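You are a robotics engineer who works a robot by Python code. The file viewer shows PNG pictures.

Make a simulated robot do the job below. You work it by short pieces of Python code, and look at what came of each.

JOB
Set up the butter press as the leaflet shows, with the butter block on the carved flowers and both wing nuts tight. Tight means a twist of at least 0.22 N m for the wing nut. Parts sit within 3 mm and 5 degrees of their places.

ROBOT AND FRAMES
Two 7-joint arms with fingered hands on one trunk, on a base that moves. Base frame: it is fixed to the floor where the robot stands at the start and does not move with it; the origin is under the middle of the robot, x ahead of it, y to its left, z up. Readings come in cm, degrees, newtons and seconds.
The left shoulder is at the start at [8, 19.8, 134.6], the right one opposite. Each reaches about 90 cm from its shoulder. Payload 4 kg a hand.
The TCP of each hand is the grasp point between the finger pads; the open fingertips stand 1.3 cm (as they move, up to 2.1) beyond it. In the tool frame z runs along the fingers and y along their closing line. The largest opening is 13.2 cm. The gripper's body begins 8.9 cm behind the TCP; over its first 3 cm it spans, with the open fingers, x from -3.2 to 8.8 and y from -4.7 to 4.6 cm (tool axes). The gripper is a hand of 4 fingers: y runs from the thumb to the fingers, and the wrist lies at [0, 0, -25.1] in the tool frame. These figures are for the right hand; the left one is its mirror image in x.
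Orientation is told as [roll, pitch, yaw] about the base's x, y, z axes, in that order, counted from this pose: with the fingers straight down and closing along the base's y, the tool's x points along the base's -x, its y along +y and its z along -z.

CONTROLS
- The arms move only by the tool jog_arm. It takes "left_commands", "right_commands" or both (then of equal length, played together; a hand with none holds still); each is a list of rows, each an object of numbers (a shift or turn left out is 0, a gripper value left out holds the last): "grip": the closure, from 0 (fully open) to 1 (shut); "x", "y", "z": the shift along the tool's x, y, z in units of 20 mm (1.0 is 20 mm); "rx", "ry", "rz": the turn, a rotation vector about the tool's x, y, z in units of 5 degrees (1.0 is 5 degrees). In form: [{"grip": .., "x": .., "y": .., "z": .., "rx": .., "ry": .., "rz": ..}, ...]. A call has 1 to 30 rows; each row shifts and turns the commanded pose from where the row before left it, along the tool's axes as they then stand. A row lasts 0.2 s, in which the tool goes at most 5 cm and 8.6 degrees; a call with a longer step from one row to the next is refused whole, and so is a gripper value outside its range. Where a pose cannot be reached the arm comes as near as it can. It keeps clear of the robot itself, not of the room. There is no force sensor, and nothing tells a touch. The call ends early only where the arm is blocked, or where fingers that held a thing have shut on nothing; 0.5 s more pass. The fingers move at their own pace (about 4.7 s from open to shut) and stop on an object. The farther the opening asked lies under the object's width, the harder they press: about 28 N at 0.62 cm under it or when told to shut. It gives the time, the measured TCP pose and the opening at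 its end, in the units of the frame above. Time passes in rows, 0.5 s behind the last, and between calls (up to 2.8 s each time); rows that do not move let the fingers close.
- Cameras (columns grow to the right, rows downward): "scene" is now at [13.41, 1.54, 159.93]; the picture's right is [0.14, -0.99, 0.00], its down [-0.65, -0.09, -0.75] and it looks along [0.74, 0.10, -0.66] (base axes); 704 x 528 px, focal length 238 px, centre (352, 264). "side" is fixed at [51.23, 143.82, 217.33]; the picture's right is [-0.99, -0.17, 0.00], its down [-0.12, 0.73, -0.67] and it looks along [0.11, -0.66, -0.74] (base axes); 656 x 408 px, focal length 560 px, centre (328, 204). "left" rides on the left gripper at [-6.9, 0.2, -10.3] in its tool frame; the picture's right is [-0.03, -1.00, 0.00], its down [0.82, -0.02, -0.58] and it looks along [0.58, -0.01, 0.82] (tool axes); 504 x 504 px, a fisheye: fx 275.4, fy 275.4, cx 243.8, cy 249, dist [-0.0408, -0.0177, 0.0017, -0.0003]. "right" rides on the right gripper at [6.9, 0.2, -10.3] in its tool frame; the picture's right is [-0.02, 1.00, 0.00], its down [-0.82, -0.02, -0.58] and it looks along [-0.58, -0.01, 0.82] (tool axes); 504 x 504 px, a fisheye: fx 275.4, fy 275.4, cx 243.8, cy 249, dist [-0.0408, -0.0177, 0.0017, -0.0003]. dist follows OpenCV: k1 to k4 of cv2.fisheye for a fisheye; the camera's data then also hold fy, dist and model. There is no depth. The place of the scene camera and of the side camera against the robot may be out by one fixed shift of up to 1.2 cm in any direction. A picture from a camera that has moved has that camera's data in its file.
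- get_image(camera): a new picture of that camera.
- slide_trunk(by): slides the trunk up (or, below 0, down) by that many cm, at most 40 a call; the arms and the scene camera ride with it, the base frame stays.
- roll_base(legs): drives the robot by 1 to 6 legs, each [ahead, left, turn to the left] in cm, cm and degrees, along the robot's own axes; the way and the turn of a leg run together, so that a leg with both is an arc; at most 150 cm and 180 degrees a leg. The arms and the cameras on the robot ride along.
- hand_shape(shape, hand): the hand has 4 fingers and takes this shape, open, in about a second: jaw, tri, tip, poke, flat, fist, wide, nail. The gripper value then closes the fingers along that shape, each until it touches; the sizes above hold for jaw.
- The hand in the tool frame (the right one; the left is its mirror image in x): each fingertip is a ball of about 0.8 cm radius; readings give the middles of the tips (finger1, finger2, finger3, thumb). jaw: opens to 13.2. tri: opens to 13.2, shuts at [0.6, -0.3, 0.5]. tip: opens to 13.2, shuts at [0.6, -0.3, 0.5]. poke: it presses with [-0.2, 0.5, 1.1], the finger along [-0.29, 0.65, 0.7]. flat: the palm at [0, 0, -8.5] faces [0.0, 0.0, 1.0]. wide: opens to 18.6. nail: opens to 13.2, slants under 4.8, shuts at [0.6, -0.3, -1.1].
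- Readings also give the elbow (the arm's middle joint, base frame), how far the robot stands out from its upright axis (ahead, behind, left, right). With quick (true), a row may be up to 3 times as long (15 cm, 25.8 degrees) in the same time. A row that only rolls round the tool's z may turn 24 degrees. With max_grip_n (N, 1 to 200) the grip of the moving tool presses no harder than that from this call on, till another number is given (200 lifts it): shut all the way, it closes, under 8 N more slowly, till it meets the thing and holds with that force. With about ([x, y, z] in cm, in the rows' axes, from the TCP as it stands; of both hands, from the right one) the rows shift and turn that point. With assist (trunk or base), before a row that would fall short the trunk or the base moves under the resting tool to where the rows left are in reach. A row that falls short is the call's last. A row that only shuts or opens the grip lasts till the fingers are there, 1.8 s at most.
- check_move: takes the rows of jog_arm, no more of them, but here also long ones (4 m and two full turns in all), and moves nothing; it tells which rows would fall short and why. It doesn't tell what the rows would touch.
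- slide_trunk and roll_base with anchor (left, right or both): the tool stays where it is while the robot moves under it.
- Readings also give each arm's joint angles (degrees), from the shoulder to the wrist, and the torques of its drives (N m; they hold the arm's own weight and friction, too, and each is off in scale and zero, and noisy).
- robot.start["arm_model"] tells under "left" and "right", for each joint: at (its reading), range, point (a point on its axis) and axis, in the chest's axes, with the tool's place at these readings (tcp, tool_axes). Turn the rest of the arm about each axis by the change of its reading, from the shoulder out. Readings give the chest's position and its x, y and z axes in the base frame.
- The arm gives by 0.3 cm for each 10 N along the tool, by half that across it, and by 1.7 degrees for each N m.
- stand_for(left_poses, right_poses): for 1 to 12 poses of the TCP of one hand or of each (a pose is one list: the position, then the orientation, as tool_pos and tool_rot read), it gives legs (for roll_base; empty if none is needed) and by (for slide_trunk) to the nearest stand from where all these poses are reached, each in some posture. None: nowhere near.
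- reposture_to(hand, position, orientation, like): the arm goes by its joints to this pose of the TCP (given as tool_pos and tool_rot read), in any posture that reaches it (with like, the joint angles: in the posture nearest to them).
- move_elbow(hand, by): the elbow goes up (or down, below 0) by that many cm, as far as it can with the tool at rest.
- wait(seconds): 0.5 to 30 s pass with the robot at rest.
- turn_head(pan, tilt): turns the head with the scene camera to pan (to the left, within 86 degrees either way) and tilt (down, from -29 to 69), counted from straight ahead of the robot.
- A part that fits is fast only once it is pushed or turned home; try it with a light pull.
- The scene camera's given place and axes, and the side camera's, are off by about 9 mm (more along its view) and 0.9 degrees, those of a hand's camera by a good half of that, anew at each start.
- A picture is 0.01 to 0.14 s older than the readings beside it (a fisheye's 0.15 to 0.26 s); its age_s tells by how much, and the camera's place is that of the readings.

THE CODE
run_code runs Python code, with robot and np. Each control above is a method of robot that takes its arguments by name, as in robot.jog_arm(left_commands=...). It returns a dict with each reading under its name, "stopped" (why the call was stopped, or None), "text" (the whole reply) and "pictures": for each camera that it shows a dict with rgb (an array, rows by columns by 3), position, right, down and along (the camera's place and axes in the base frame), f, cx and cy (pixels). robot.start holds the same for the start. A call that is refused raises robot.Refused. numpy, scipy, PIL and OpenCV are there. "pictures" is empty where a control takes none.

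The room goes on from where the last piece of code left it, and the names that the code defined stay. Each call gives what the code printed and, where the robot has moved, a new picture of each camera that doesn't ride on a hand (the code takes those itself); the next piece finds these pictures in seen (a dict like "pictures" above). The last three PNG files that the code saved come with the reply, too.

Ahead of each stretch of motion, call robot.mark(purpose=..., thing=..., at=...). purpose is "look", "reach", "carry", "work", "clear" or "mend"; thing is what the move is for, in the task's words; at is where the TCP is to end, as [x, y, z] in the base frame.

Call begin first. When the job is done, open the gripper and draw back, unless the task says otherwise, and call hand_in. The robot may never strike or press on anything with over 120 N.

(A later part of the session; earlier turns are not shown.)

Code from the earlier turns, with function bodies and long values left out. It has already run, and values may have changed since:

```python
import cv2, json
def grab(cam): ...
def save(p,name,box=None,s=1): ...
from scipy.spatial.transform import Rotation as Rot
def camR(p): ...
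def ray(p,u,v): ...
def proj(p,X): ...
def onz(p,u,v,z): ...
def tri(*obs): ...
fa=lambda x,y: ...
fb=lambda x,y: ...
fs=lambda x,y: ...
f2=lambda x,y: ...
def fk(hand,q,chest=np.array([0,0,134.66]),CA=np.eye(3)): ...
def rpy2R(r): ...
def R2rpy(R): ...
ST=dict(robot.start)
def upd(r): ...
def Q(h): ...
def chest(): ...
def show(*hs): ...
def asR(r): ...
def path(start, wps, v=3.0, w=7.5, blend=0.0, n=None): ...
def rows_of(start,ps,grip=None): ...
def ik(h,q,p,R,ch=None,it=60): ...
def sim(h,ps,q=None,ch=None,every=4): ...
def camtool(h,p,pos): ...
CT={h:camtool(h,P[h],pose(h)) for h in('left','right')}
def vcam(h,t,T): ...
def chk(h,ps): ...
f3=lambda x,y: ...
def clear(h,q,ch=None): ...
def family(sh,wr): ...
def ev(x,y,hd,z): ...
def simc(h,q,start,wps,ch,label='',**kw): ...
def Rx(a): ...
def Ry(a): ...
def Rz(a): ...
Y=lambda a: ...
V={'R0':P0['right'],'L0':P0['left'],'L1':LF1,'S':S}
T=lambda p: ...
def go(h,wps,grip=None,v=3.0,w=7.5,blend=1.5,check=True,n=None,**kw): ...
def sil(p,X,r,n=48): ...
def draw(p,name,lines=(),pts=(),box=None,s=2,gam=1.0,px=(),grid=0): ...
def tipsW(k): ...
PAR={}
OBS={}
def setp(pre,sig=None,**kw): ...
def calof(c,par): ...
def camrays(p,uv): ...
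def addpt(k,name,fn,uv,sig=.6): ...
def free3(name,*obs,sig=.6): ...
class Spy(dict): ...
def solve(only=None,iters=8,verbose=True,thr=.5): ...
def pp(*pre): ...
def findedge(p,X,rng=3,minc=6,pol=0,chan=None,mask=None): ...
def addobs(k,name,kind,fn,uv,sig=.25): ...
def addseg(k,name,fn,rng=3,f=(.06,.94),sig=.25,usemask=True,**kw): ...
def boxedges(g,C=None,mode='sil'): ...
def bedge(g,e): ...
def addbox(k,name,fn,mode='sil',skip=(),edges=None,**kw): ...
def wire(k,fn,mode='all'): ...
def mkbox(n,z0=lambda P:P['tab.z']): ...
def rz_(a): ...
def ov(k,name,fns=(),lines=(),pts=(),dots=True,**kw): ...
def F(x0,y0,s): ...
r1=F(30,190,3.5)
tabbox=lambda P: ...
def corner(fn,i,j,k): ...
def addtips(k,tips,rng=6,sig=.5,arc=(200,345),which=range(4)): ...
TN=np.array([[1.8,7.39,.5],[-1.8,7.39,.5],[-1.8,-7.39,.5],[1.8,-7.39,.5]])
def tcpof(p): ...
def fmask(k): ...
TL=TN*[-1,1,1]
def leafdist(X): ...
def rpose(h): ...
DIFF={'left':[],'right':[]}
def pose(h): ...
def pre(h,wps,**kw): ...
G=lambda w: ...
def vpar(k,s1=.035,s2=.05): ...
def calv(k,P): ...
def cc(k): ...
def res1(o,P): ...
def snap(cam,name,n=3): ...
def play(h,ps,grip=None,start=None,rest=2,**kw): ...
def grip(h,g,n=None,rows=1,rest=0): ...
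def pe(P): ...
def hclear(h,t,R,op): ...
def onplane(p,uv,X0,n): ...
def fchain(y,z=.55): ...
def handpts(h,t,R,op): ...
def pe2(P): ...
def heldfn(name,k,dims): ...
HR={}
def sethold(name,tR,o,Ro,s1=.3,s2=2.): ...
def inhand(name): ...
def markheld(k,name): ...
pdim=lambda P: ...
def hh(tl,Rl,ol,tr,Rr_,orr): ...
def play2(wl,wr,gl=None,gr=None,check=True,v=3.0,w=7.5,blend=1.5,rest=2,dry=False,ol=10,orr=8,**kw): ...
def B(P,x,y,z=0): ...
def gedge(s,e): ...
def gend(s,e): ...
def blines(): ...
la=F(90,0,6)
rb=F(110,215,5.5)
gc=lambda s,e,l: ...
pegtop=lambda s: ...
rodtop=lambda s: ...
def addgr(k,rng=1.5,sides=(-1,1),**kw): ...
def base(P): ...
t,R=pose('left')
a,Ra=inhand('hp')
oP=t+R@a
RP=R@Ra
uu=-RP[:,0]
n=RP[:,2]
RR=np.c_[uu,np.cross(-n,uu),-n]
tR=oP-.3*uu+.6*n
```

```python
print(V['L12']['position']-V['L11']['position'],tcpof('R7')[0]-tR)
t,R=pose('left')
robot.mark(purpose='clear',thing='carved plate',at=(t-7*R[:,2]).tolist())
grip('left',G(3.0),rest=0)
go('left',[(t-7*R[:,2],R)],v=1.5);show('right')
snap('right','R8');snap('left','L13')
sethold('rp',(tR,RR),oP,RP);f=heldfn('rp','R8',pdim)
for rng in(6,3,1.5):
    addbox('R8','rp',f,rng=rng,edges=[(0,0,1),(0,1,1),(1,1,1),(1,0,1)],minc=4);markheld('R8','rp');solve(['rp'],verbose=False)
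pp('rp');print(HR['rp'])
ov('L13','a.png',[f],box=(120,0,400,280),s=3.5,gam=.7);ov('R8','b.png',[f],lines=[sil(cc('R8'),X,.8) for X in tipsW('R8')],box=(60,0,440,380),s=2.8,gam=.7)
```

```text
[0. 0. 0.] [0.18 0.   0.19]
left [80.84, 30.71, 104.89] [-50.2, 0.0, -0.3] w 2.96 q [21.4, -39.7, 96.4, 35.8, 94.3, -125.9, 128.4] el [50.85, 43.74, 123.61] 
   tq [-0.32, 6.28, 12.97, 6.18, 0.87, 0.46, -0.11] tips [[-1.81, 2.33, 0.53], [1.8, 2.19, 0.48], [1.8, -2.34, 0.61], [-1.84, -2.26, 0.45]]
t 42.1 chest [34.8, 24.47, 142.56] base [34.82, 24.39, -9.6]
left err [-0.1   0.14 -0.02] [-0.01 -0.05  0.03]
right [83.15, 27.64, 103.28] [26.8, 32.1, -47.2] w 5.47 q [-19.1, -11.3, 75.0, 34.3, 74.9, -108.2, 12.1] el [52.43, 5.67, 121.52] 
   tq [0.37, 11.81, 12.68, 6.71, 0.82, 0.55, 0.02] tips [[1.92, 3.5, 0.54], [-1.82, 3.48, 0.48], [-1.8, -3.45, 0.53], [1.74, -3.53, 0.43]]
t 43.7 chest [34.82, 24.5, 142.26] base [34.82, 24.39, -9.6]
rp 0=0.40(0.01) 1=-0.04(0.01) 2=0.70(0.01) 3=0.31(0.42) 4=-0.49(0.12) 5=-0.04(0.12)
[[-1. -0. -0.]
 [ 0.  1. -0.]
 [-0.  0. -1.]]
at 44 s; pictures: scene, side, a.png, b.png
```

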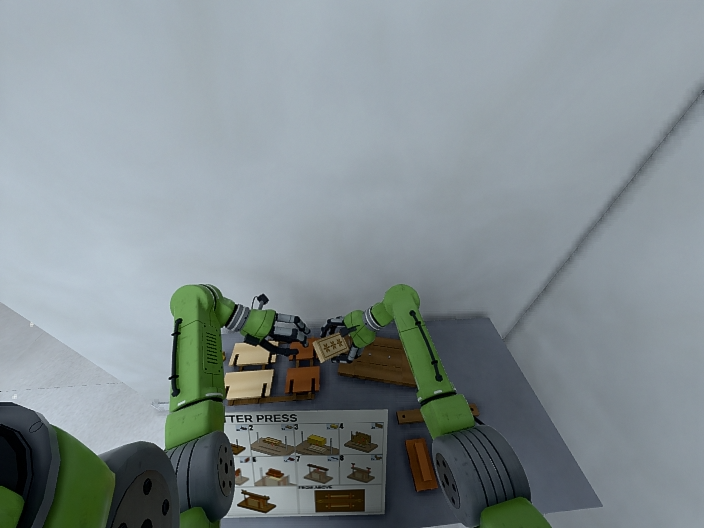

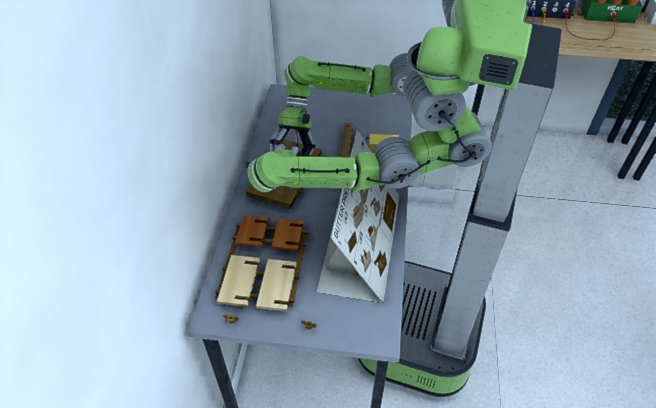

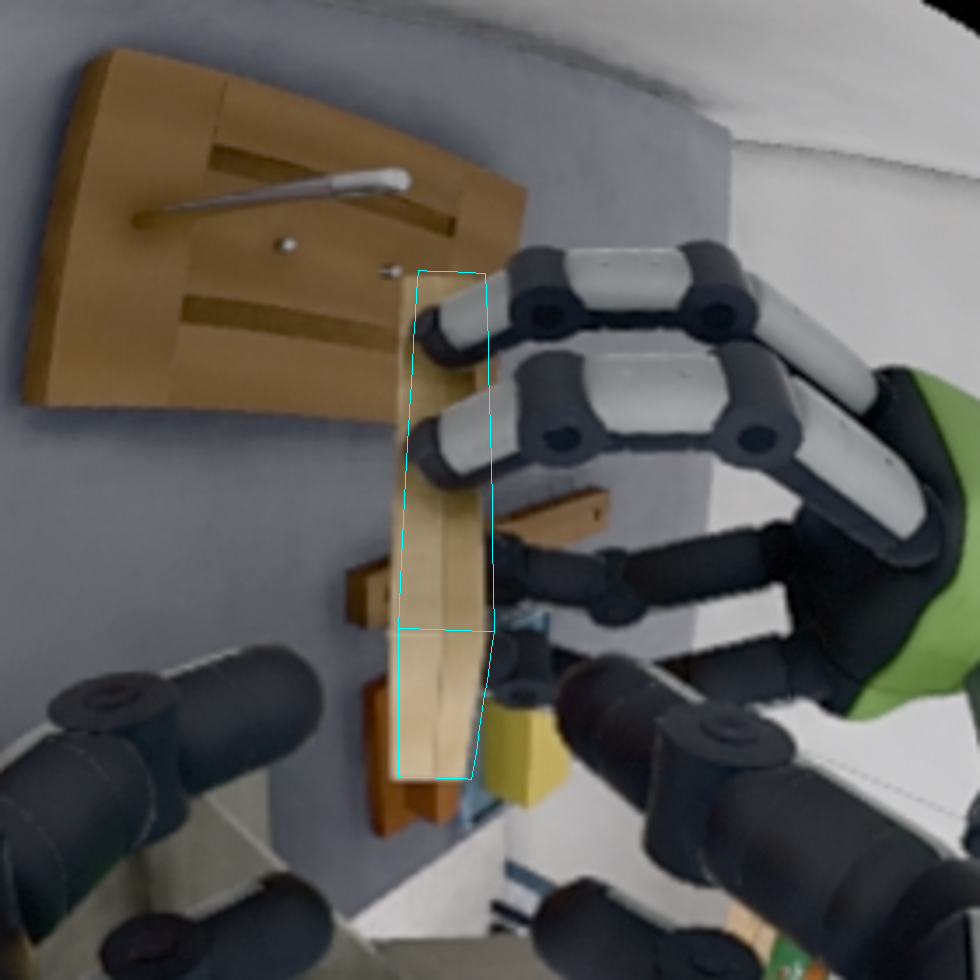

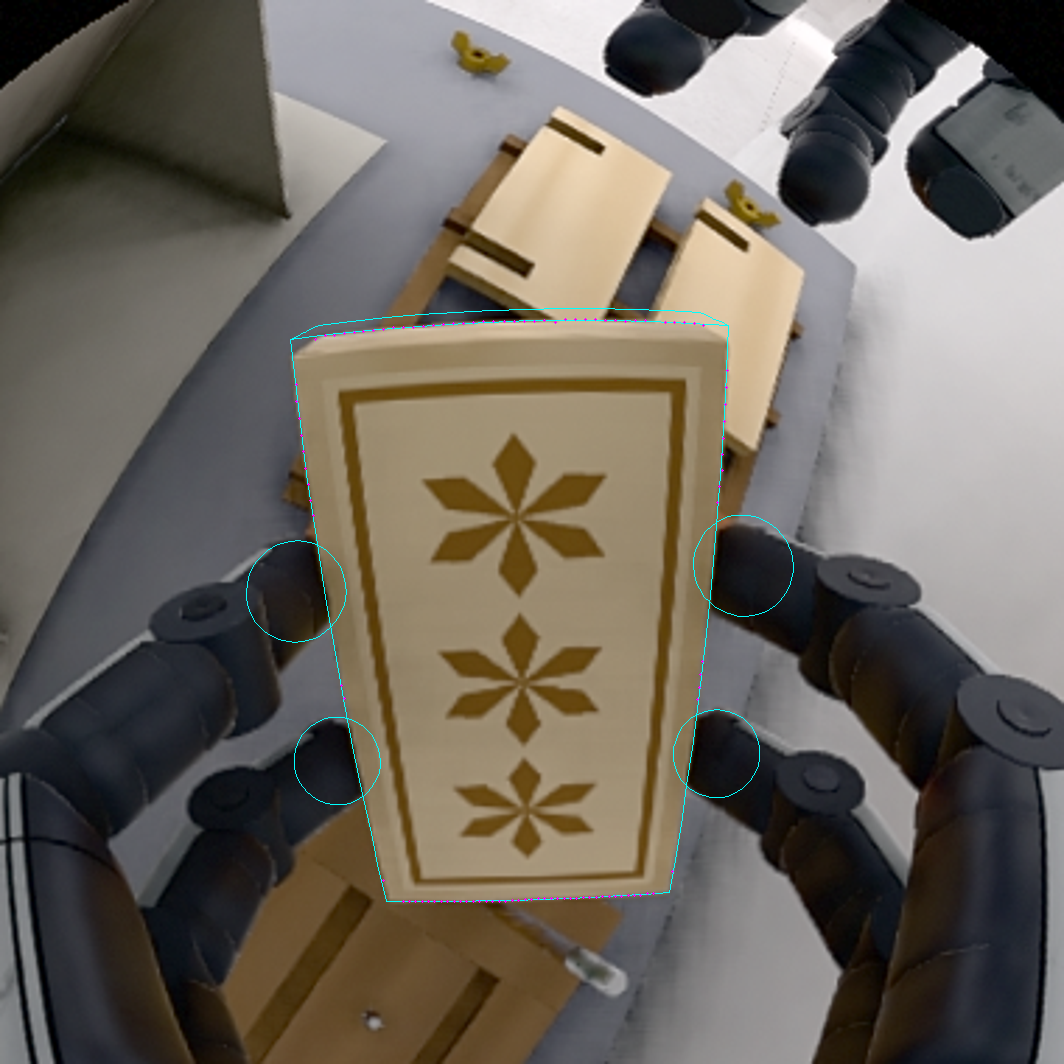

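```python
def shift(a,b,box):
    x0,y0,x1,y1=box;g=lambda p:cv2.cvtColor(V[p]['rgb'],cv2.COLOR_RGB2GRAY)[y0:y1,x0:x1].astype(np.float32)
    M=np.eye(2,3,dtype=np.float32);return cv2.findTransformECC(g(a),g(b),M,cv2.MOTION_TRANSLATION)[1][:,2]
print('L11-L12',shift('L11','L12',(100,10,225,130)),shift('L11','L12',(5,100,80,220)),'R7-R8',shift('R7','R8',(150,340,230,420)),V['R8']['position']-V['R7']['position'])
del OBS[('R8','rp(1, 0, 1)')]
for rng in(5,1.5):
    addbox('R8','rp',f,rng=rng,edges=[(0,0,1),(0,1,1),(1,1,1),(1,0,0)],minc=4);markheld('R8','rp');solve(['rp'],verbose=False)
pp('rp')
vpar('L13',.15,.15);vpar('R8',.15,.15)
for rng in(2.5,1.5):
    for k in('L13','R8'): addgr(k,rng);addbox(k,'base',base,rng=rng,chan=(1,0,-1))
    solve(['v_L13','v_R8'],thr=.7)
pp('v_L13','v_R8')
ov('L13','a.png',[f,base],lines=blines(),box=(120,0,400,280),s=3.5,gam=.7);ov('R8','b.png',[f,base],lines=blines(),box=(60,80,440,460),s=2.8,gam=.7)
for h in DIFF:print(h,np.array(DIFF[h]),np.mean(DIFF[h],0),np.std(DIFF[h],0))
```

```text
L11-L12 [-0.    0.03] [ 0.05 -0.03] R7-R8 [-0.04  0.19] [ 0.    0.01 -0.02]
rp 0=0.21(0.01) 1=-0.04(0.01) 2=0.77(0.01) 3=0.23(0.42) 4=0.54(0.15) 5=-0.12(0.09)
n 18 med res 0.11 bad: [(('R8', 'base(1, 1, 1)'), 0.9)]
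n 18 med res 0.10 bad: []
v_L13 0=0.13(0.08) 1=-0.04(0.06) 2=0.02(0.06) 3=-0.01(0.09) 4=0.11(0.09) 5=0.01(0.10)
v_R8 0=-0.15(0.08) 1=0.03(0.08) 2=0.07(0.11) 3=0.04(0.12) 4=-0.07(0.13) 5=-0.08(0.11)
left [[ 0.09 -0.1   0.07 -0.19  0.08  0.21]
 [-0.12 -0.08  0.1  -0.11  0.03 -0.02]
 [-0.11 -0.07  0.1  -0.17  0.01 -0.01]
 [-0.06  0.04 -0.09 -0.16  0.12  0.06]
 [-0.06  0.05 -0.09 -0.11  0.1   0.06]
 [-0.11 -0.04 -0.15  0.04 -0.01  0.02]
 [-0.12  0.07 -0.1  -0.01 -0.06  0.  ]
 [-0.02 -0.02  0.03  0.04  0.1   0.06]
 [ 0.04  0.03 -0.03  0.14 -0.03 -0.04]
 [-0.09  0.09 -0.15  0.11  0.21  0.03]
 [-0.09  0.09 -0.15  0.11  0.21  0.03]
 [ 0.02  0.01  0.04  0.14  0.    0.04]
 [-0.17  0.06 -0.21 -0.01  0.13  0.01]
 [-0.17  0.06 -0.21 -0.02  0.14 -0.01]
 [ 0.02  0.04  0.1   0.09  0.07  0.1 ]
 [-0.22 -0.05  0.06  0.17  0.13  0.05]] [-0.07  0.01 -0.04  0.    0.08  0.04] [0.08 0.06 0.11 0.12 0.08 0.06]
right [[ 0.05  0.13 -0.24  0.04  0.03 -0.1 ]
 [ 0.02  0.16 -0.23  0.04  0.03 -0.1 ]
 [ 0.01 -0.07 -0.14 -0.07 -0.15 -0.01]
 [ 0.05  0.11 -0.15 -0.12  0.12 -0.04]
 [ 0.08  0.02  0.02  0.04 -0.08 -0.12]
 [ 0.08  0.02  0.01  0.15 -0.11 -0.19]
 [ 0.08  0.02  0.02  0.13 -0.1  -0.17]] [ 0.05  0.05 -0.1   0.03 -0.04 -0.1 ] [0.03 0.08 0.11 0.09 0.09 0.06]
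at 44 s; pictures: a.png, b.png
```

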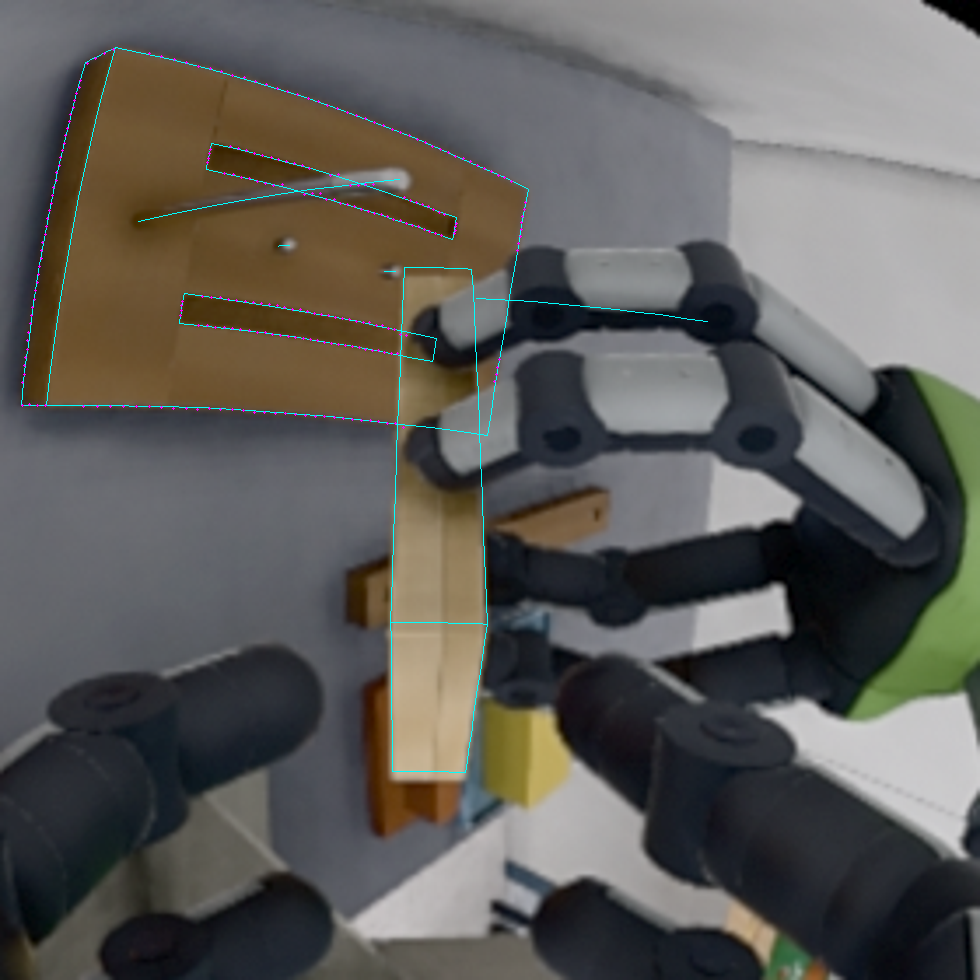

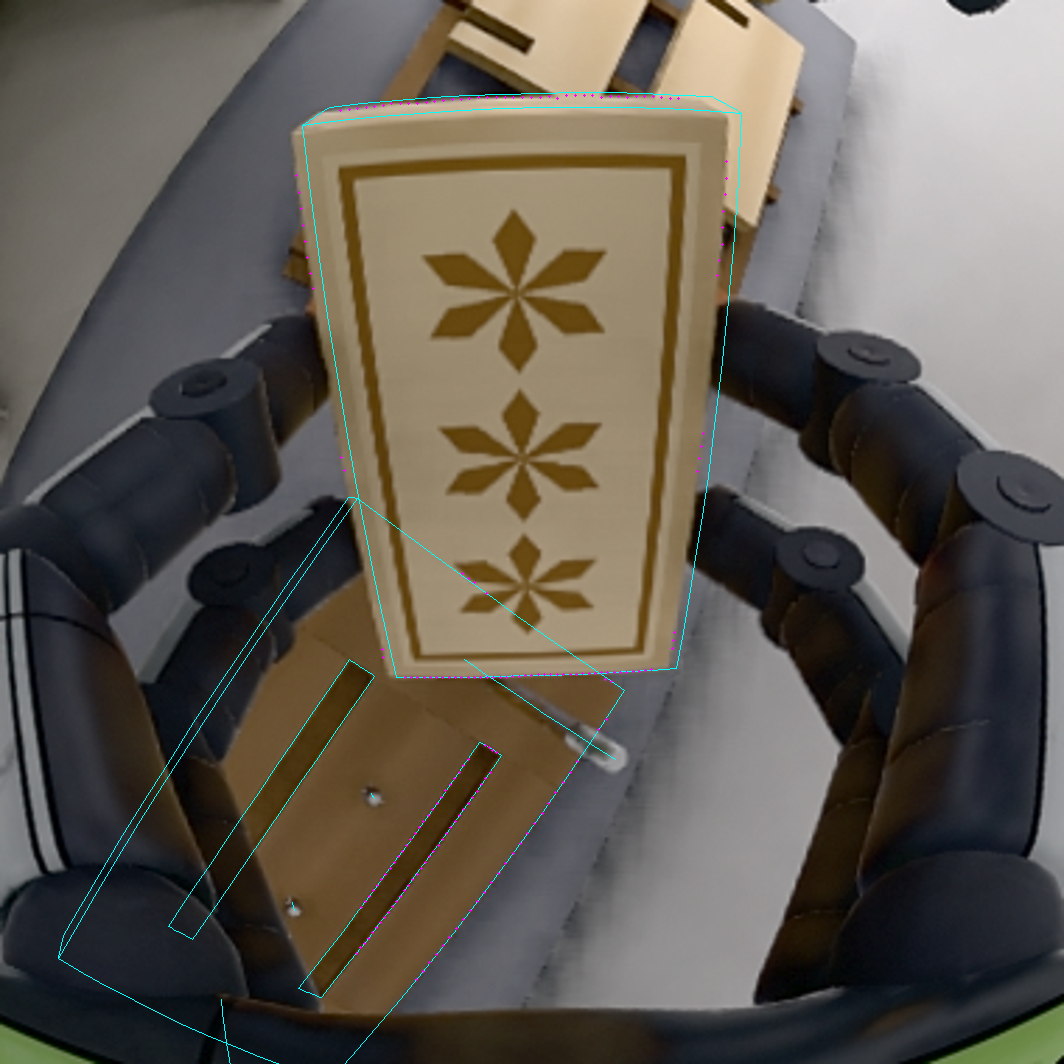

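```python
CT['left']=(np.array([-6.93,.16,-10.32]),CT['left'][1]);CT['right']=(np.array([6.93,.16,-10.32]),CT['right'][1])
def vpar(k,s1=.055,s2=.07):
    p=V[k];m=np.zeros(6)
    if p['cam'] in('left','right'):
        t,R=p['tcp'];M=camR(p);m=.5*np.r_[M.T@(t+R@CT[p['cam']][0]-p['position']),np.degrees(Rot.from_matrix(M.T@R@CT[p['cam']][1]).as_rotvec())]
    if p['cam']!='side': setp('v_'+k,**{str(i):(m[i],s1 if i<3 else s2) for i in range(6)})
for k in V:vpar(k)
vpar('L1',.3,.7);vpar('R1',.15,.1);vpar('L3',.25,.2);vpar('R3',.3,.2)
def tcpv(k,P=None):
    P=PAR if P is None else P;p=V[k];c=calof('v_'+k,P);M=camR(p);R=M@cv2.Rodrigues(np.radians(c[3:]))[0]@CT[p['cam']][1].T
    return p['position']+M@c[:3]-R@CT[p['cam']][0],R
def heldfn(name,k,dims):
    def f(P):
        t,R=tcpv(k,P);d=dims(P)/2;return t+R@np.array([P[name+'.%d'%i] for i in range(3)]),R@cv2.Rodrigues(np.radians([P[name+'.%d'%i] for i in(3,4,5)]))[0]@HR[name],-d,d
    return f
def tipsW(k):
    t,R=tcpv(k);return V[k]['tips']@R.T+t
def tipfn(k,x):
    def f(P):
        t,R=tcpv(k,P);return t+R@np.array(x),P['tip.r']
    return f
T4=lambda y,z,s=1:np.array([[1.8*s,y,z],[-1.8*s,y,z],[-1.8*s,-y,z],[1.8*s,-y,z]])
TT={'L0':TL,'L1':TL,'L3':TL,'R2':TN,'L8':T4(2.3,.52,-1),'R6':T4(4.6,.55)}
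for (k,nm),o in OBS.items():
    if nm.startswith('tip'): o['fn']=tipfn(k,TT[k][int(nm[3])]);o.pop('held',None)
    if nm[:3] in('hp(','rp('):
        ff=heldfn(nm[:2],'L11' if k=='R6' else k,pdim);o['fn']=(lambda P,ff=ff,e=eval(nm[2:]):bedge(ff(P),e));o.pop('held',None)
    o.pop('use',None)
f=heldfn('rp','R8',pdim);addbox('L13','rp',f,rng=2.5,edges=[(2,0,1),(2,0,0),(1,0,0),(1,0,1),(0,1,0)],usemask=False,minc=5)
solve(thr=.7,iters=5);pp('left','right','tab','plate','base','gr','peg','rod','rp')
EST={'left':tcpv('L13'),'right':tcpv('R8')}
def ortho(R): return Rot.from_matrix(R).as_matrix()
def pose(h): return EST[h][0].copy(),ortho(EST[h][1])
def measured(h):
    p=grab(h);p['cam']=h;a=tcpof(p);b=rpose(h);return (a[0]+b[0])/2,Rot.from_matrix([a[1],b[1]]).mean().as_matrix()
def after(h,tg,stopped,gain):
    p,R=measured(h);e=p-tg[0];er=Rot.from_matrix(R@tg[1].T).as_rotvec();print(h,'err',e.round(2),np.degrees(er).round(2))
    g=1 if stopped else gain;EST[h]=(tg[0]+g*e,Rot.from_rotvec(g*er).as_matrix()@tg[1])
def play(h,ps,grip=None,start=None,rest=2,gain=None,**kw):
    s=start or pose(h);rows=rows_of(s,ps,grip)+[{'x':0.}]*rest
    if gain is None: gain=.6 if np.linalg.norm(ps[-1][0]-s[0])>10 else 0.
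    for i in range(0,len(rows),30):
        r=upd(robot.jog_arm(**{h+'_commands':rows[i:i+30]},**kw))
        if r['stopped']: break
    after(h,ps[-1],r['stopped'],gain);return r
def play2(wl,wr,gl=None,gr=None,check=True,v=3.0,w=7.5,blend=1.5,rest=2,dry=False,ol=10,orr=8,**kw):
    sl,sr=pose('left'),pose('right')
    n=max(len(path(sl,wl,v=v,w=w)),len(path(sr,wr,v=v,w=w)))
    pl,pr=path(sl,wl,n=n,v=v,w=w,blend=blend),path(sr,wr,n=n,v=v,w=w,blend=blend)
    a,b=rows_of(sl,pl,gl),rows_of(sr,pr,gr)
    print('rows',n,'hand-hand',np.round(min(hh(*x,ol,*y,orr) for x,y in zip(pl,pr)),1))
    if check:
        t=robot.check_move(left_commands=a[:30],right_commands=b[:30])['text']
        if not t.startswith('every'): print(t);raise RuntimeError('check')
    if dry: return pl,pr
    a+=[{'x':0.}]*rest;b+=[{'x':0.}]*rest
    for i in range(0,len(a),30):
        r=upd(robot.jog_arm(left_commands=a[i:i+30],right_commands=b[i:i+30],**kw))
        if r['stopped']:break
    for h,ps in(('left',pl),('right',pr)): after(h,ps[-1],r['stopped'],.6)
    return r
def tcpfor(name,o,Ro):
    a,Ra=inhand(name);R=Ro@Ra.T;return np.array(o)-R@a,R
def rodclear(h,t,R,op):
    X,r=handpts(h,t,R,op);m=99
    for s in(-1,1):
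        T_=rodtop(s)(PAR);d=X-T_;d[:,2]=np.maximum(d[:,2],0);m=min(m,(np.linalg.norm(d,axis=1)-r-.35).min())
    return m
tP,RPl=tcpfor('rp',B(PAR,0,0,PAR['plate.H']/2),rz_(PAR['base.a']+180));print(tP,R2rpy(RPl),rodclear('right',tP,RPl,7))
w=[(tP+[-1,5,19],Rx(8)@Rz(15)@RPl),(tP+[0,0,16],RPl),(tP+[0,0,9],RPl)]
pre('right',w);print(min(rodclear('right',*a,5.5) for a in path(pose('right'),w,blend=1.5)),min(hh(*pose('left'),3,*a,5.5) for a in path(pose('right'),w,blend=1.5)))
```

```text
n 334 med res 0.16 bad: [(('L0', 'tabc01'), 1.0), (('L3', 'tabc01'), 0.8), (('R6', 'tip2'), 0.9)]
left 0=0.01(0.02) 1=0.05(0.02) 2=-0.40(0.02) 3=0.05(0.07) 4=-0.28(0.06) 5=-0.38(0.04)
right 0=-0.12(0.02) 1=-0.20(0.02) 2=0.19(0.02) 3=0.05(0.06) 4=-0.02(0.07) 5=0.36(0.05)
tab z=79.92(0.04) x0=47.76(0.03) y1=71.23(0.05) y0=-42.33(0.13) x1=105.34(0.20) a=2.34(0.04) t=2.71(0.04)
plate x=58.93(0.04) y=64.84(0.04) a=-11.78(0.11) L=10.76(0.02) W=5.76(0.01) H=1.59(0.01)
base x=89.55(0.04) y=11.97(0.04) a=79.36(0.07) L=27.84(0.05) W=15.93(0.03) H=2.78(0.06) f=0.44(0.06)
gr off=3.62(0.01) w=1.32(0.01) L=16.28(0.04) d=0.60(0.30)
peg s=3.48(0.03) h=0.71(0.06)
rod s=10.96(0.04) r=0.30(0.10) h=13.75(0.06)
rp 0=0.19(0.02) 1=-0.04(0.01) 2=0.82(0.03) 3=-0.04(0.28) 4=0.44(0.14) 5=-0.14(0.10)
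[89.55 11.78 84.32] [  -0.04   -0.44 -100.77] 1.4100190370119279
right        11 q [ -19.   13.   57.   18.   33. -106.   54.] maxerr 0.00 minclear 9.3 end 9.3 el [ 60.   7. 123.]
5.421902741502248 7.012119870183587
at 44 s; pictures: none, as the robot has not moved
```

```python
robot.mark(purpose='carry',thing='carved plate',at=tP.tolist())
go('right',w+[(tP+[0,0,2.0],RPl,1.6)]);show('right')
snap('right','R9');snap('left','L14');f=heldfn('rp','R9',pdim)
ov('L14','a.png',[f,base],lines=blines(),box=(120,0,340,160),s=5,gam=.6);ov('R9','b.png',[f,base],lines=blines(),box=(0,0,504,400),s=2.6,gam=.7)
```

```text
right err [ 0.02 -0.03 -0.  ] [-0.16 -0.03  0.04]
right [89.59, 11.75, 86.33] [0.1, -0.6, -100.8] w 5.49 q [-18.8, 19.0, 42.0, 15.8, 26.7, -91.8, 47.6] el [60.92, 7.13, 122.08] 
   tq [0.37, 16.05, 11.91, 6.27, 0.0, 0.04, 0.0] tips [[1.92, 3.5, 0.54], [-1.82, 3.48, 0.48], [-1.8, -3.45, 0.53], [1.74, -3.53, 0.43]]
t 47.3 chest [34.82, 24.5, 143.02] base [34.82, 24.39, -9.6]
at 47 s; pictures: scene, side, a.png, b.png
```

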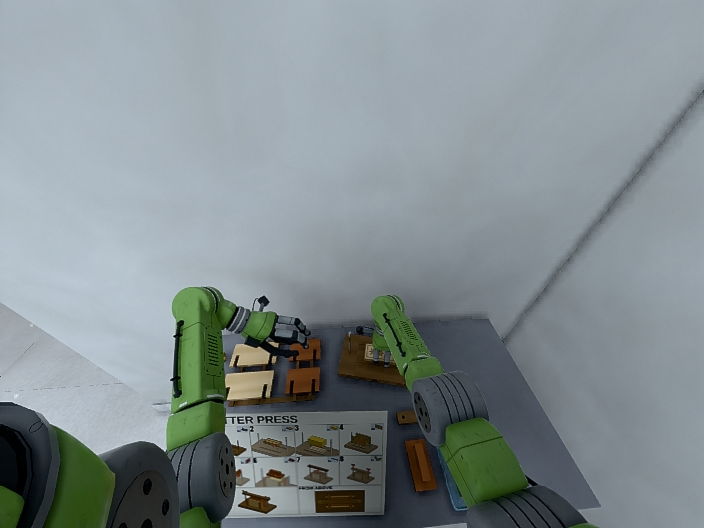

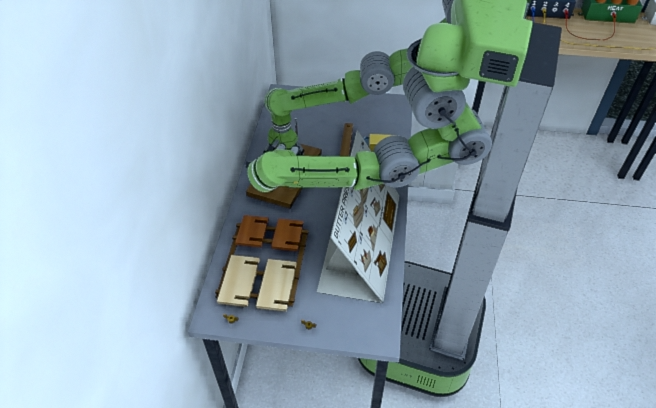

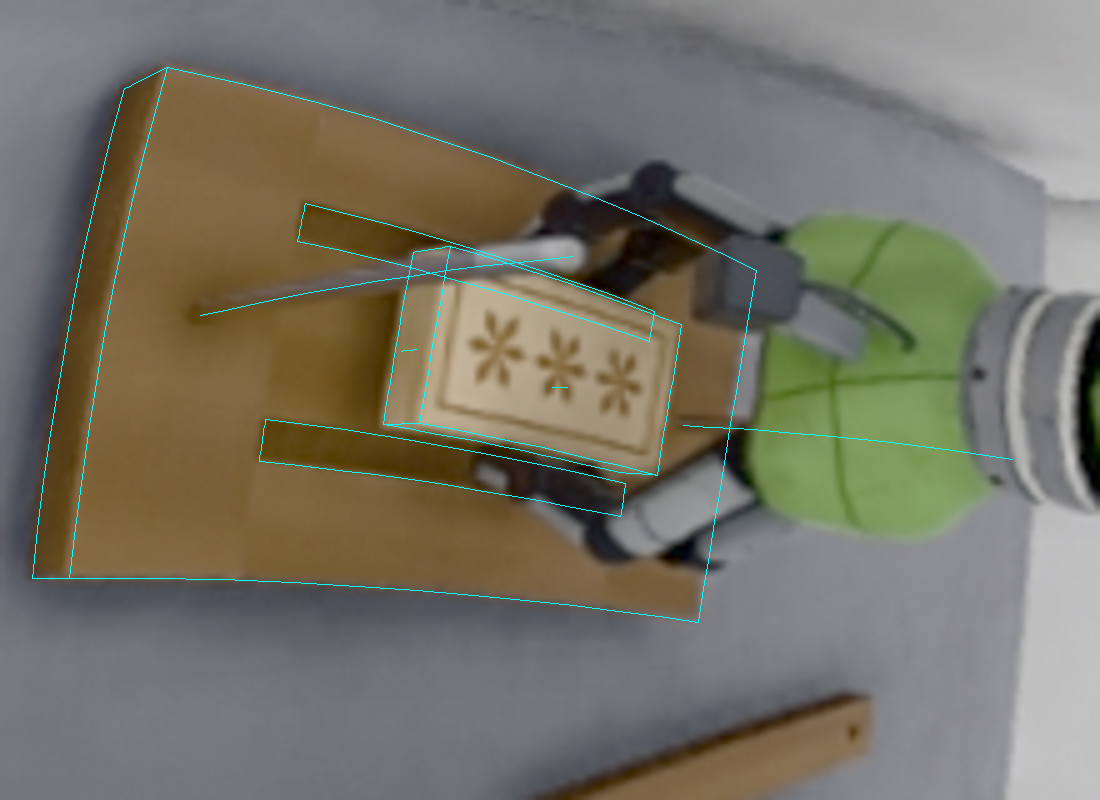

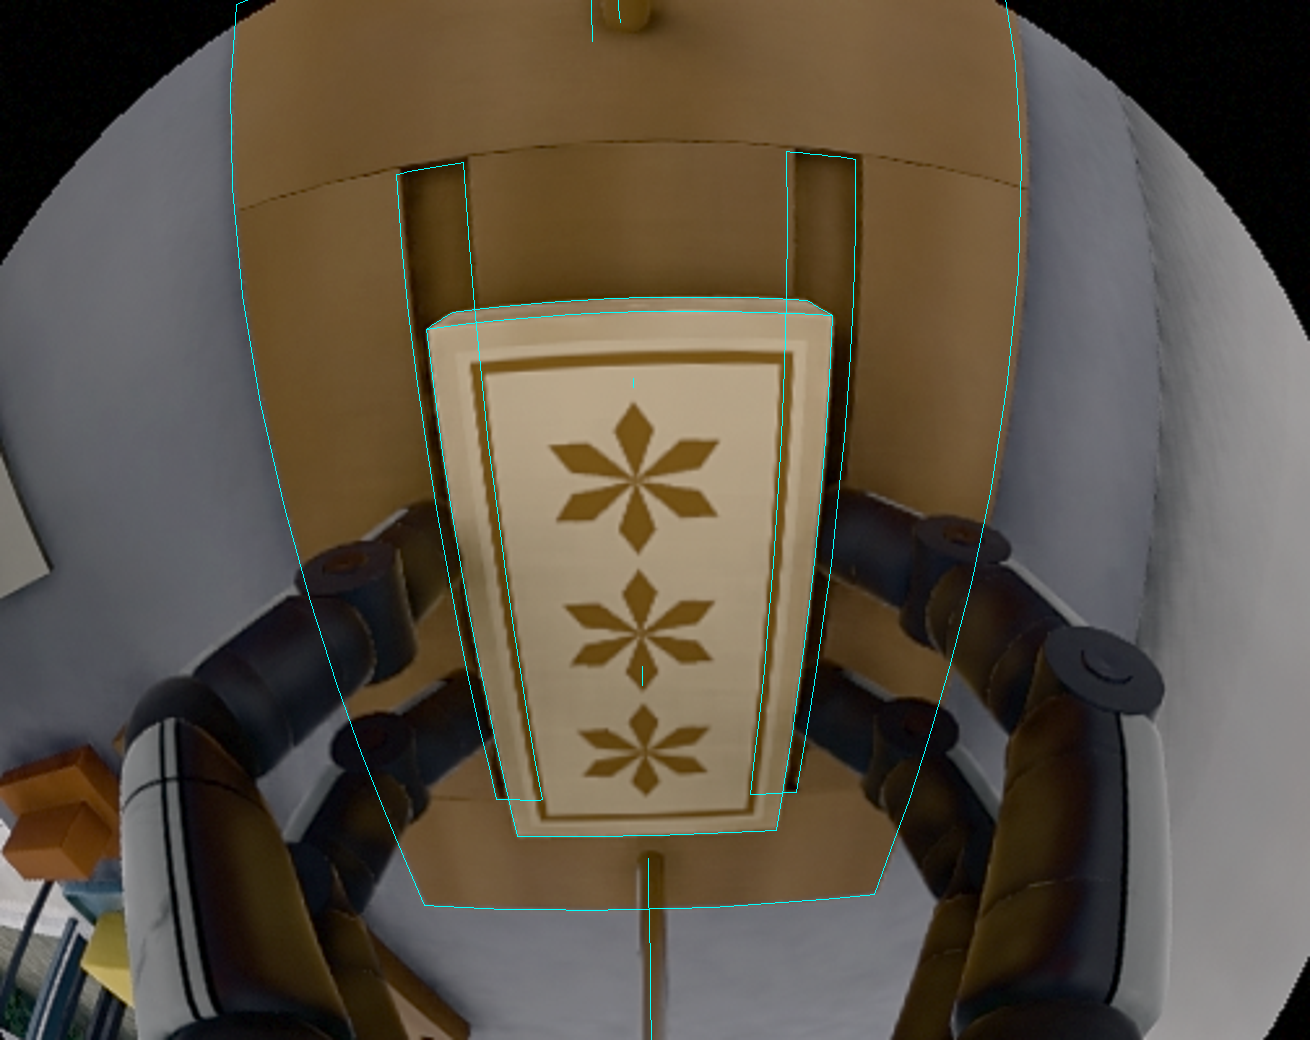

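```python
def rodfn(s,z0=1.,z1=10.5): return lambda P:(B(P,s*P['rod.s'],0,z0),B(P,s*P['rod.s'],0,z1),P['rod.r'])
def addrod(k,s,z0=1.,z1=10.5,rng=2,sig=.4,**kw):
    p=cc(k);A,B_,r=rodfn(s,z0,z1)(PAR);n=np.cross(A-p['position'],[0,0,1.]);n/=np.linalg.norm(n)
    for e in(-1,1): addobs(k,'rod%d%d'%(s,e),'cyl',rodfn(s),findedge(p,np.linspace(A,B_,25)+e*r*n,rng,minc=5,mask=fmask(k),**kw),sig)
def addgr(k,rng=1.5,sides=(-1,1),f=(.06,.94),ends=(-1,1),**kw):
    for s in sides:
        for e in(-1,1):
            addseg(k,'ge%d%d'%(s,e),gedge(s,e),rng=rng,minc=5,f=f,**kw)
            if e in ends: addseg(k,'gn%d%d'%(s,e),gend(s,e),rng=rng,minc=5,f=(.25,.75),sig=.35,**kw)
for rng in(3.5,1.5):
    addgr('R9',rng,f=(.82,.97),ends=(1,));addbox('R9','base',base,rng=rng,chan=(1,0,-1),edges=[(0,0,1),(0,1,1)],f=(.55,.95));addbox('R9','base',base,rng=rng,chan=(1,0,-1),edges=[(1,0,1)]);addrod('R9',-1,2.5,7,rng=rng)
    addbox('R9','rp',f,rng=1.5,edges=[(0,0,1),(0,1,1),(1,1,1),(1,0,0),(1,0,1)],minc=4)
    addbox('L14','base',base,rng=1.5,chan=(1,0,-1),edges=[(0,1,1),(1,1,0)]);addbox('L14','base',base,rng=1.5,chan=(1,0,-1),edges=[(0,0,1)],f=(.5,.95));addbox('L14','rp',f,rng=1.5,edges=[(1,0,0),(1,1,1),(0,0,1),(2,0,0)])
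    solve(thr=.7,iters=4)
pp('left','right','tab','plate','base','gr','peg','rod','rp','v_R9','v_L14')
def inbase(g):
    o,R=g[:2];Rb=rz_(PAR['base.a']);return Rb.T@(o-B(PAR,0,0)),Rot.from_matrix(Rb.T@R).as_euler('xyz',degrees=True)
print(inbase(f(PAR)),tcpv('R9')[0],EST['right'][0])
ov('R9','b.png',[f,base],lines=blines(),box=(0,0,504,400),s=2.6,gam=.7)
```

```text
n 357 med res 0.15 bad: [(('L0', 'tabc01'), 1.0), (('L3', 'tabc01'), 0.8), (('R2', 'tip0'), 0.7), (('R6', 'tip2'), 0.9)]
n 357 med res 0.15 bad: [(('L0', 'tabc01'), 1.0), (('L3', 'tabc01'), 0.8), (('R2', 'tip0'), 0.7), (('R6', 'tip2'), 0.9)]
left 0=-0.00(0.02) 1=0.05(0.02) 2=-0.40(0.02) 3=0.07(0.06) 4=-0.24(0.06) 5=-0.37(0.04)
right 0=-0.13(0.02) 1=-0.21(0.02) 2=0.20(0.02) 3=-0.00(0.05) 4=0.04(0.06) 5=0.33(0.04)
tab z=79.91(0.04) x0=47.78(0.03) y1=71.21(0.05) y0=-42.33(0.13) x1=105.38(0.20) a=2.37(0.04) t=2.71(0.04)
plate x=58.93(0.04) y=64.83(0.04) a=-11.76(0.11) L=10.76(0.02) W=5.77(0.01) H=1.59(0.01)
base x=89.59(0.03) y=12.01(0.03) a=79.39(0.06) L=27.81(0.04) W=15.93(0.02) H=2.83(0.05) f=0.45(0.05)
gr off=3.61(0.01) w=1.33(0.01) L=16.27(0.03) d=0.60(0.30)
peg s=3.47(0.03) h=0.70(0.06)
rod s=10.95(0.04) r=0.33(0.01) h=13.72(0.05)
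rp 0=0.18(0.02) 1=-0.03(0.01) 2=0.84(0.03) 3=0.03(0.23) 4=0.42(0.11) 5=-0.20(0.08)
v_R9 0=-0.06(0.03) 1=0.02(0.03) 2=0.06(0.04) 3=-0.03(0.05) 4=-0.03(0.06) 5=0.04(0.05)
v_L14 0=0.06(0.04) 1=-0.02(0.04) 2=0.05(0.04) 3=-0.01(0.05) 4=0.08(0.06) 5=0.02(0.06)
(array([-0.15,  0.11,  2.69]), array([  -0.1 ,   -0.19, -179.9 ])) [89.47 11.71 86.27] [89.56 11.76 86.32]
at 47 s; pictures: b.png
```

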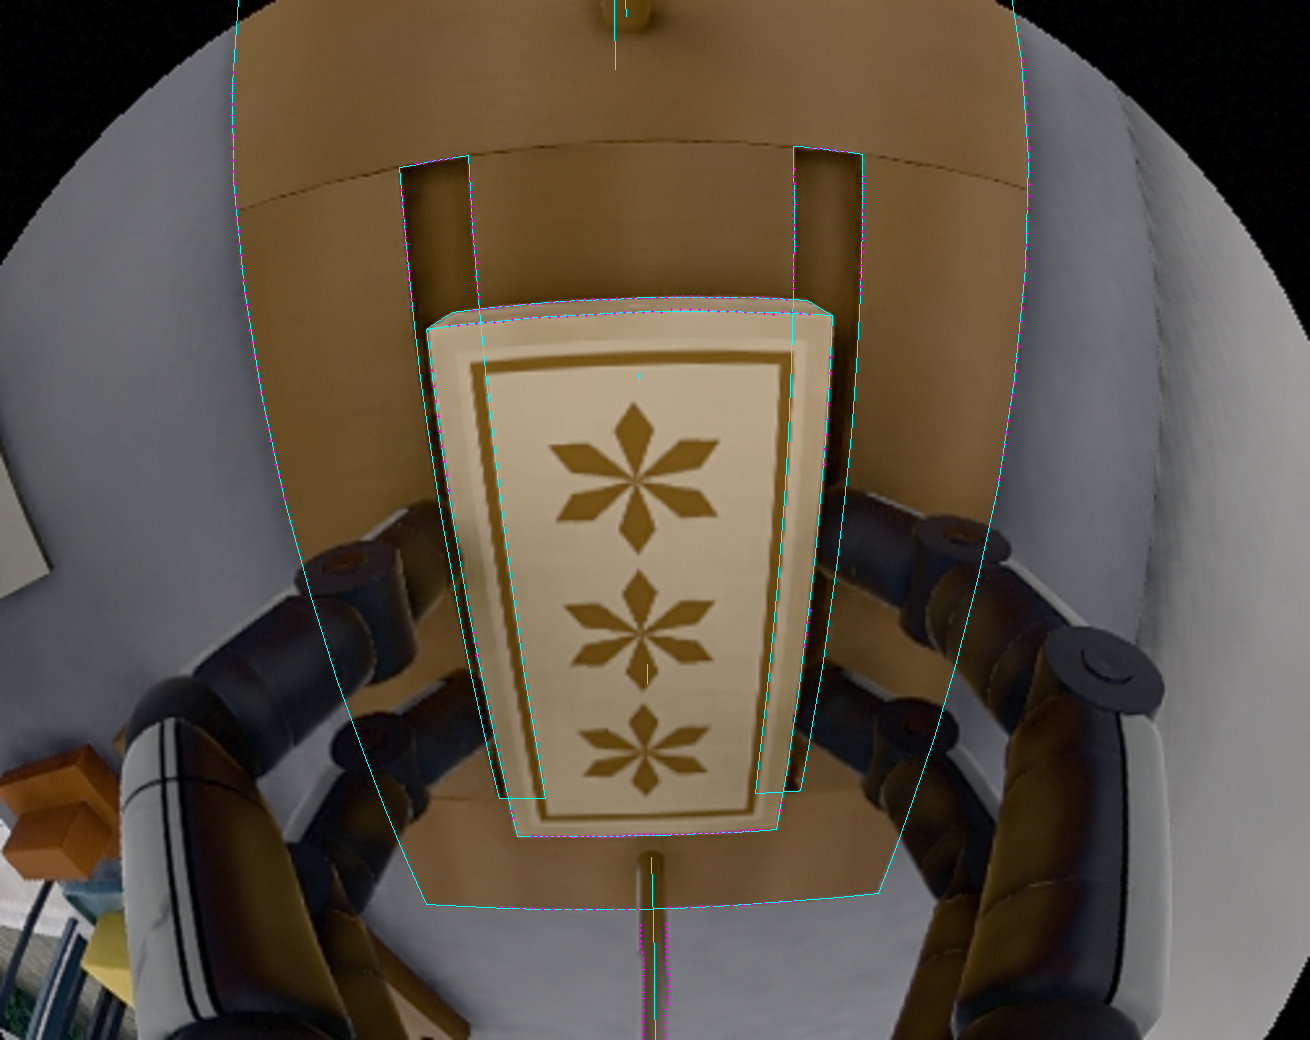

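```python
EST['right']=tcpv('R9')
TQ=lambda h:np.array(ST[h+'_joint torques'],float)
def force(h,tq0):
    t,T,pts,ax=fk(h,Q(h),*chest());J=np.cross(ax,(t-pts)/100);W=np.array([1,.7,1,1.5,4,4,1.])
    return np.linalg.lstsq(J*W[:,None],(TQ(h)-tq0)*W,rcond=None)[0]
tP,RPl=tcpfor('rp',B(PAR,0,0,PAR['plate.H']/2),rz_(PAR['base.a']+180));tq0=TQ('right')
go('right',[(tP+[0,0,1.1],RPl,.4),(tP,RPl,.2)],blend=0);show('right');print('force',force('right',tq0))
snap('right','R10');snap('left','L15')
def fitplate(k,kl,name):
    a,Ra=inhand('rp');t,R=tcpv(k);sethold(name,(t,R),t+R@a,R@Ra);f=heldfn(name,k,pdim)
    for rng in(4,1.5):
        addgr(k,rng,f=(.86,.97),ends=(1,));addbox(k,'base',base,rng=rng,chan=(1,0,-1),edges=[(0,0,1),(0,1,1)],f=(.55,.95));addbox(k,'base',base,rng=rng,chan=(1,0,-1),edges=[(1,0,1)]);addrod(k,-1,2.5,7,rng=rng)
        addbox(k,name,f,rng=rng,edges=[(0,0,1),(0,1,1),(1,1,1),(1,0,0)],minc=4)
        addbox(kl,'base',base,rng=1.5,chan=(1,0,-1),edges=[(0,1,1),(1,1,0)]);addbox(kl,'base',base,rng=1.5,chan=(1,0,-1),edges=[(0,0,1)],f=(.5,.95));addbox(kl,name,f,rng=2,edges=[(1,0,0),(1,1,1),(0,0,1),(2,0,0)])
        solve([name,'v_'+k,'v_'+kl],thr=.7,iters=5)
    pp(name);print(inbase(f(PAR)));return f
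f=fitplate('R10','L15','rp2')
ov('L15','a.png',[f,base],lines=blines(),box=(120,0,340,160),s=5,gam=.6);ov('R10','b.png',[f,base],lines=blines(),box=(0,0,504,400),s=2.6,gam=.7)
```

```text
right err [-0.03 -0.02  0.03] [-0.11 -0.09  0.04]
right [89.59, 11.81, 84.48] [0.2, -0.6, -100.8] w 5.49 q [-19.0, 22.7, 35.9, 14.9, 24.9, -87.5, 46.1] el [61.8, 7.33, 121.8] 
   tq [-0.36, 16.28, 11.37, 6.02, 0.38, 0.42, -0.02] tips [[1.92, 3.5, 0.54], [-1.82, 3.48, 0.48], [-1.8, -3.45, 0.53], [1.74, -3.53, 0.43]]
t 49.3 chest [34.77, 24.46, 143.02] base [34.82, 24.38, -9.6]
force [ 0.91  1.71 -2.03]
n 22 med res 0.16 bad: [(('L15', 'rp2(2, 0, 0)'), 0.8)]
n 22 med res 0.15 bad: [(('L15', 'rp2(2, 0, 0)'), 0.8)]
rp2 0=0.16(0.01) 1=-0.03(0.01) 2=0.83(0.01) 3=0.27(0.39) 4=0.04(0.13) 5=0.02(0.09)
(array([0.01, 0.02, 0.83]), array([  -0.25,   -0.03, -179.92]))
at 49 s; pictures: scene, side, a.png, b.png
```

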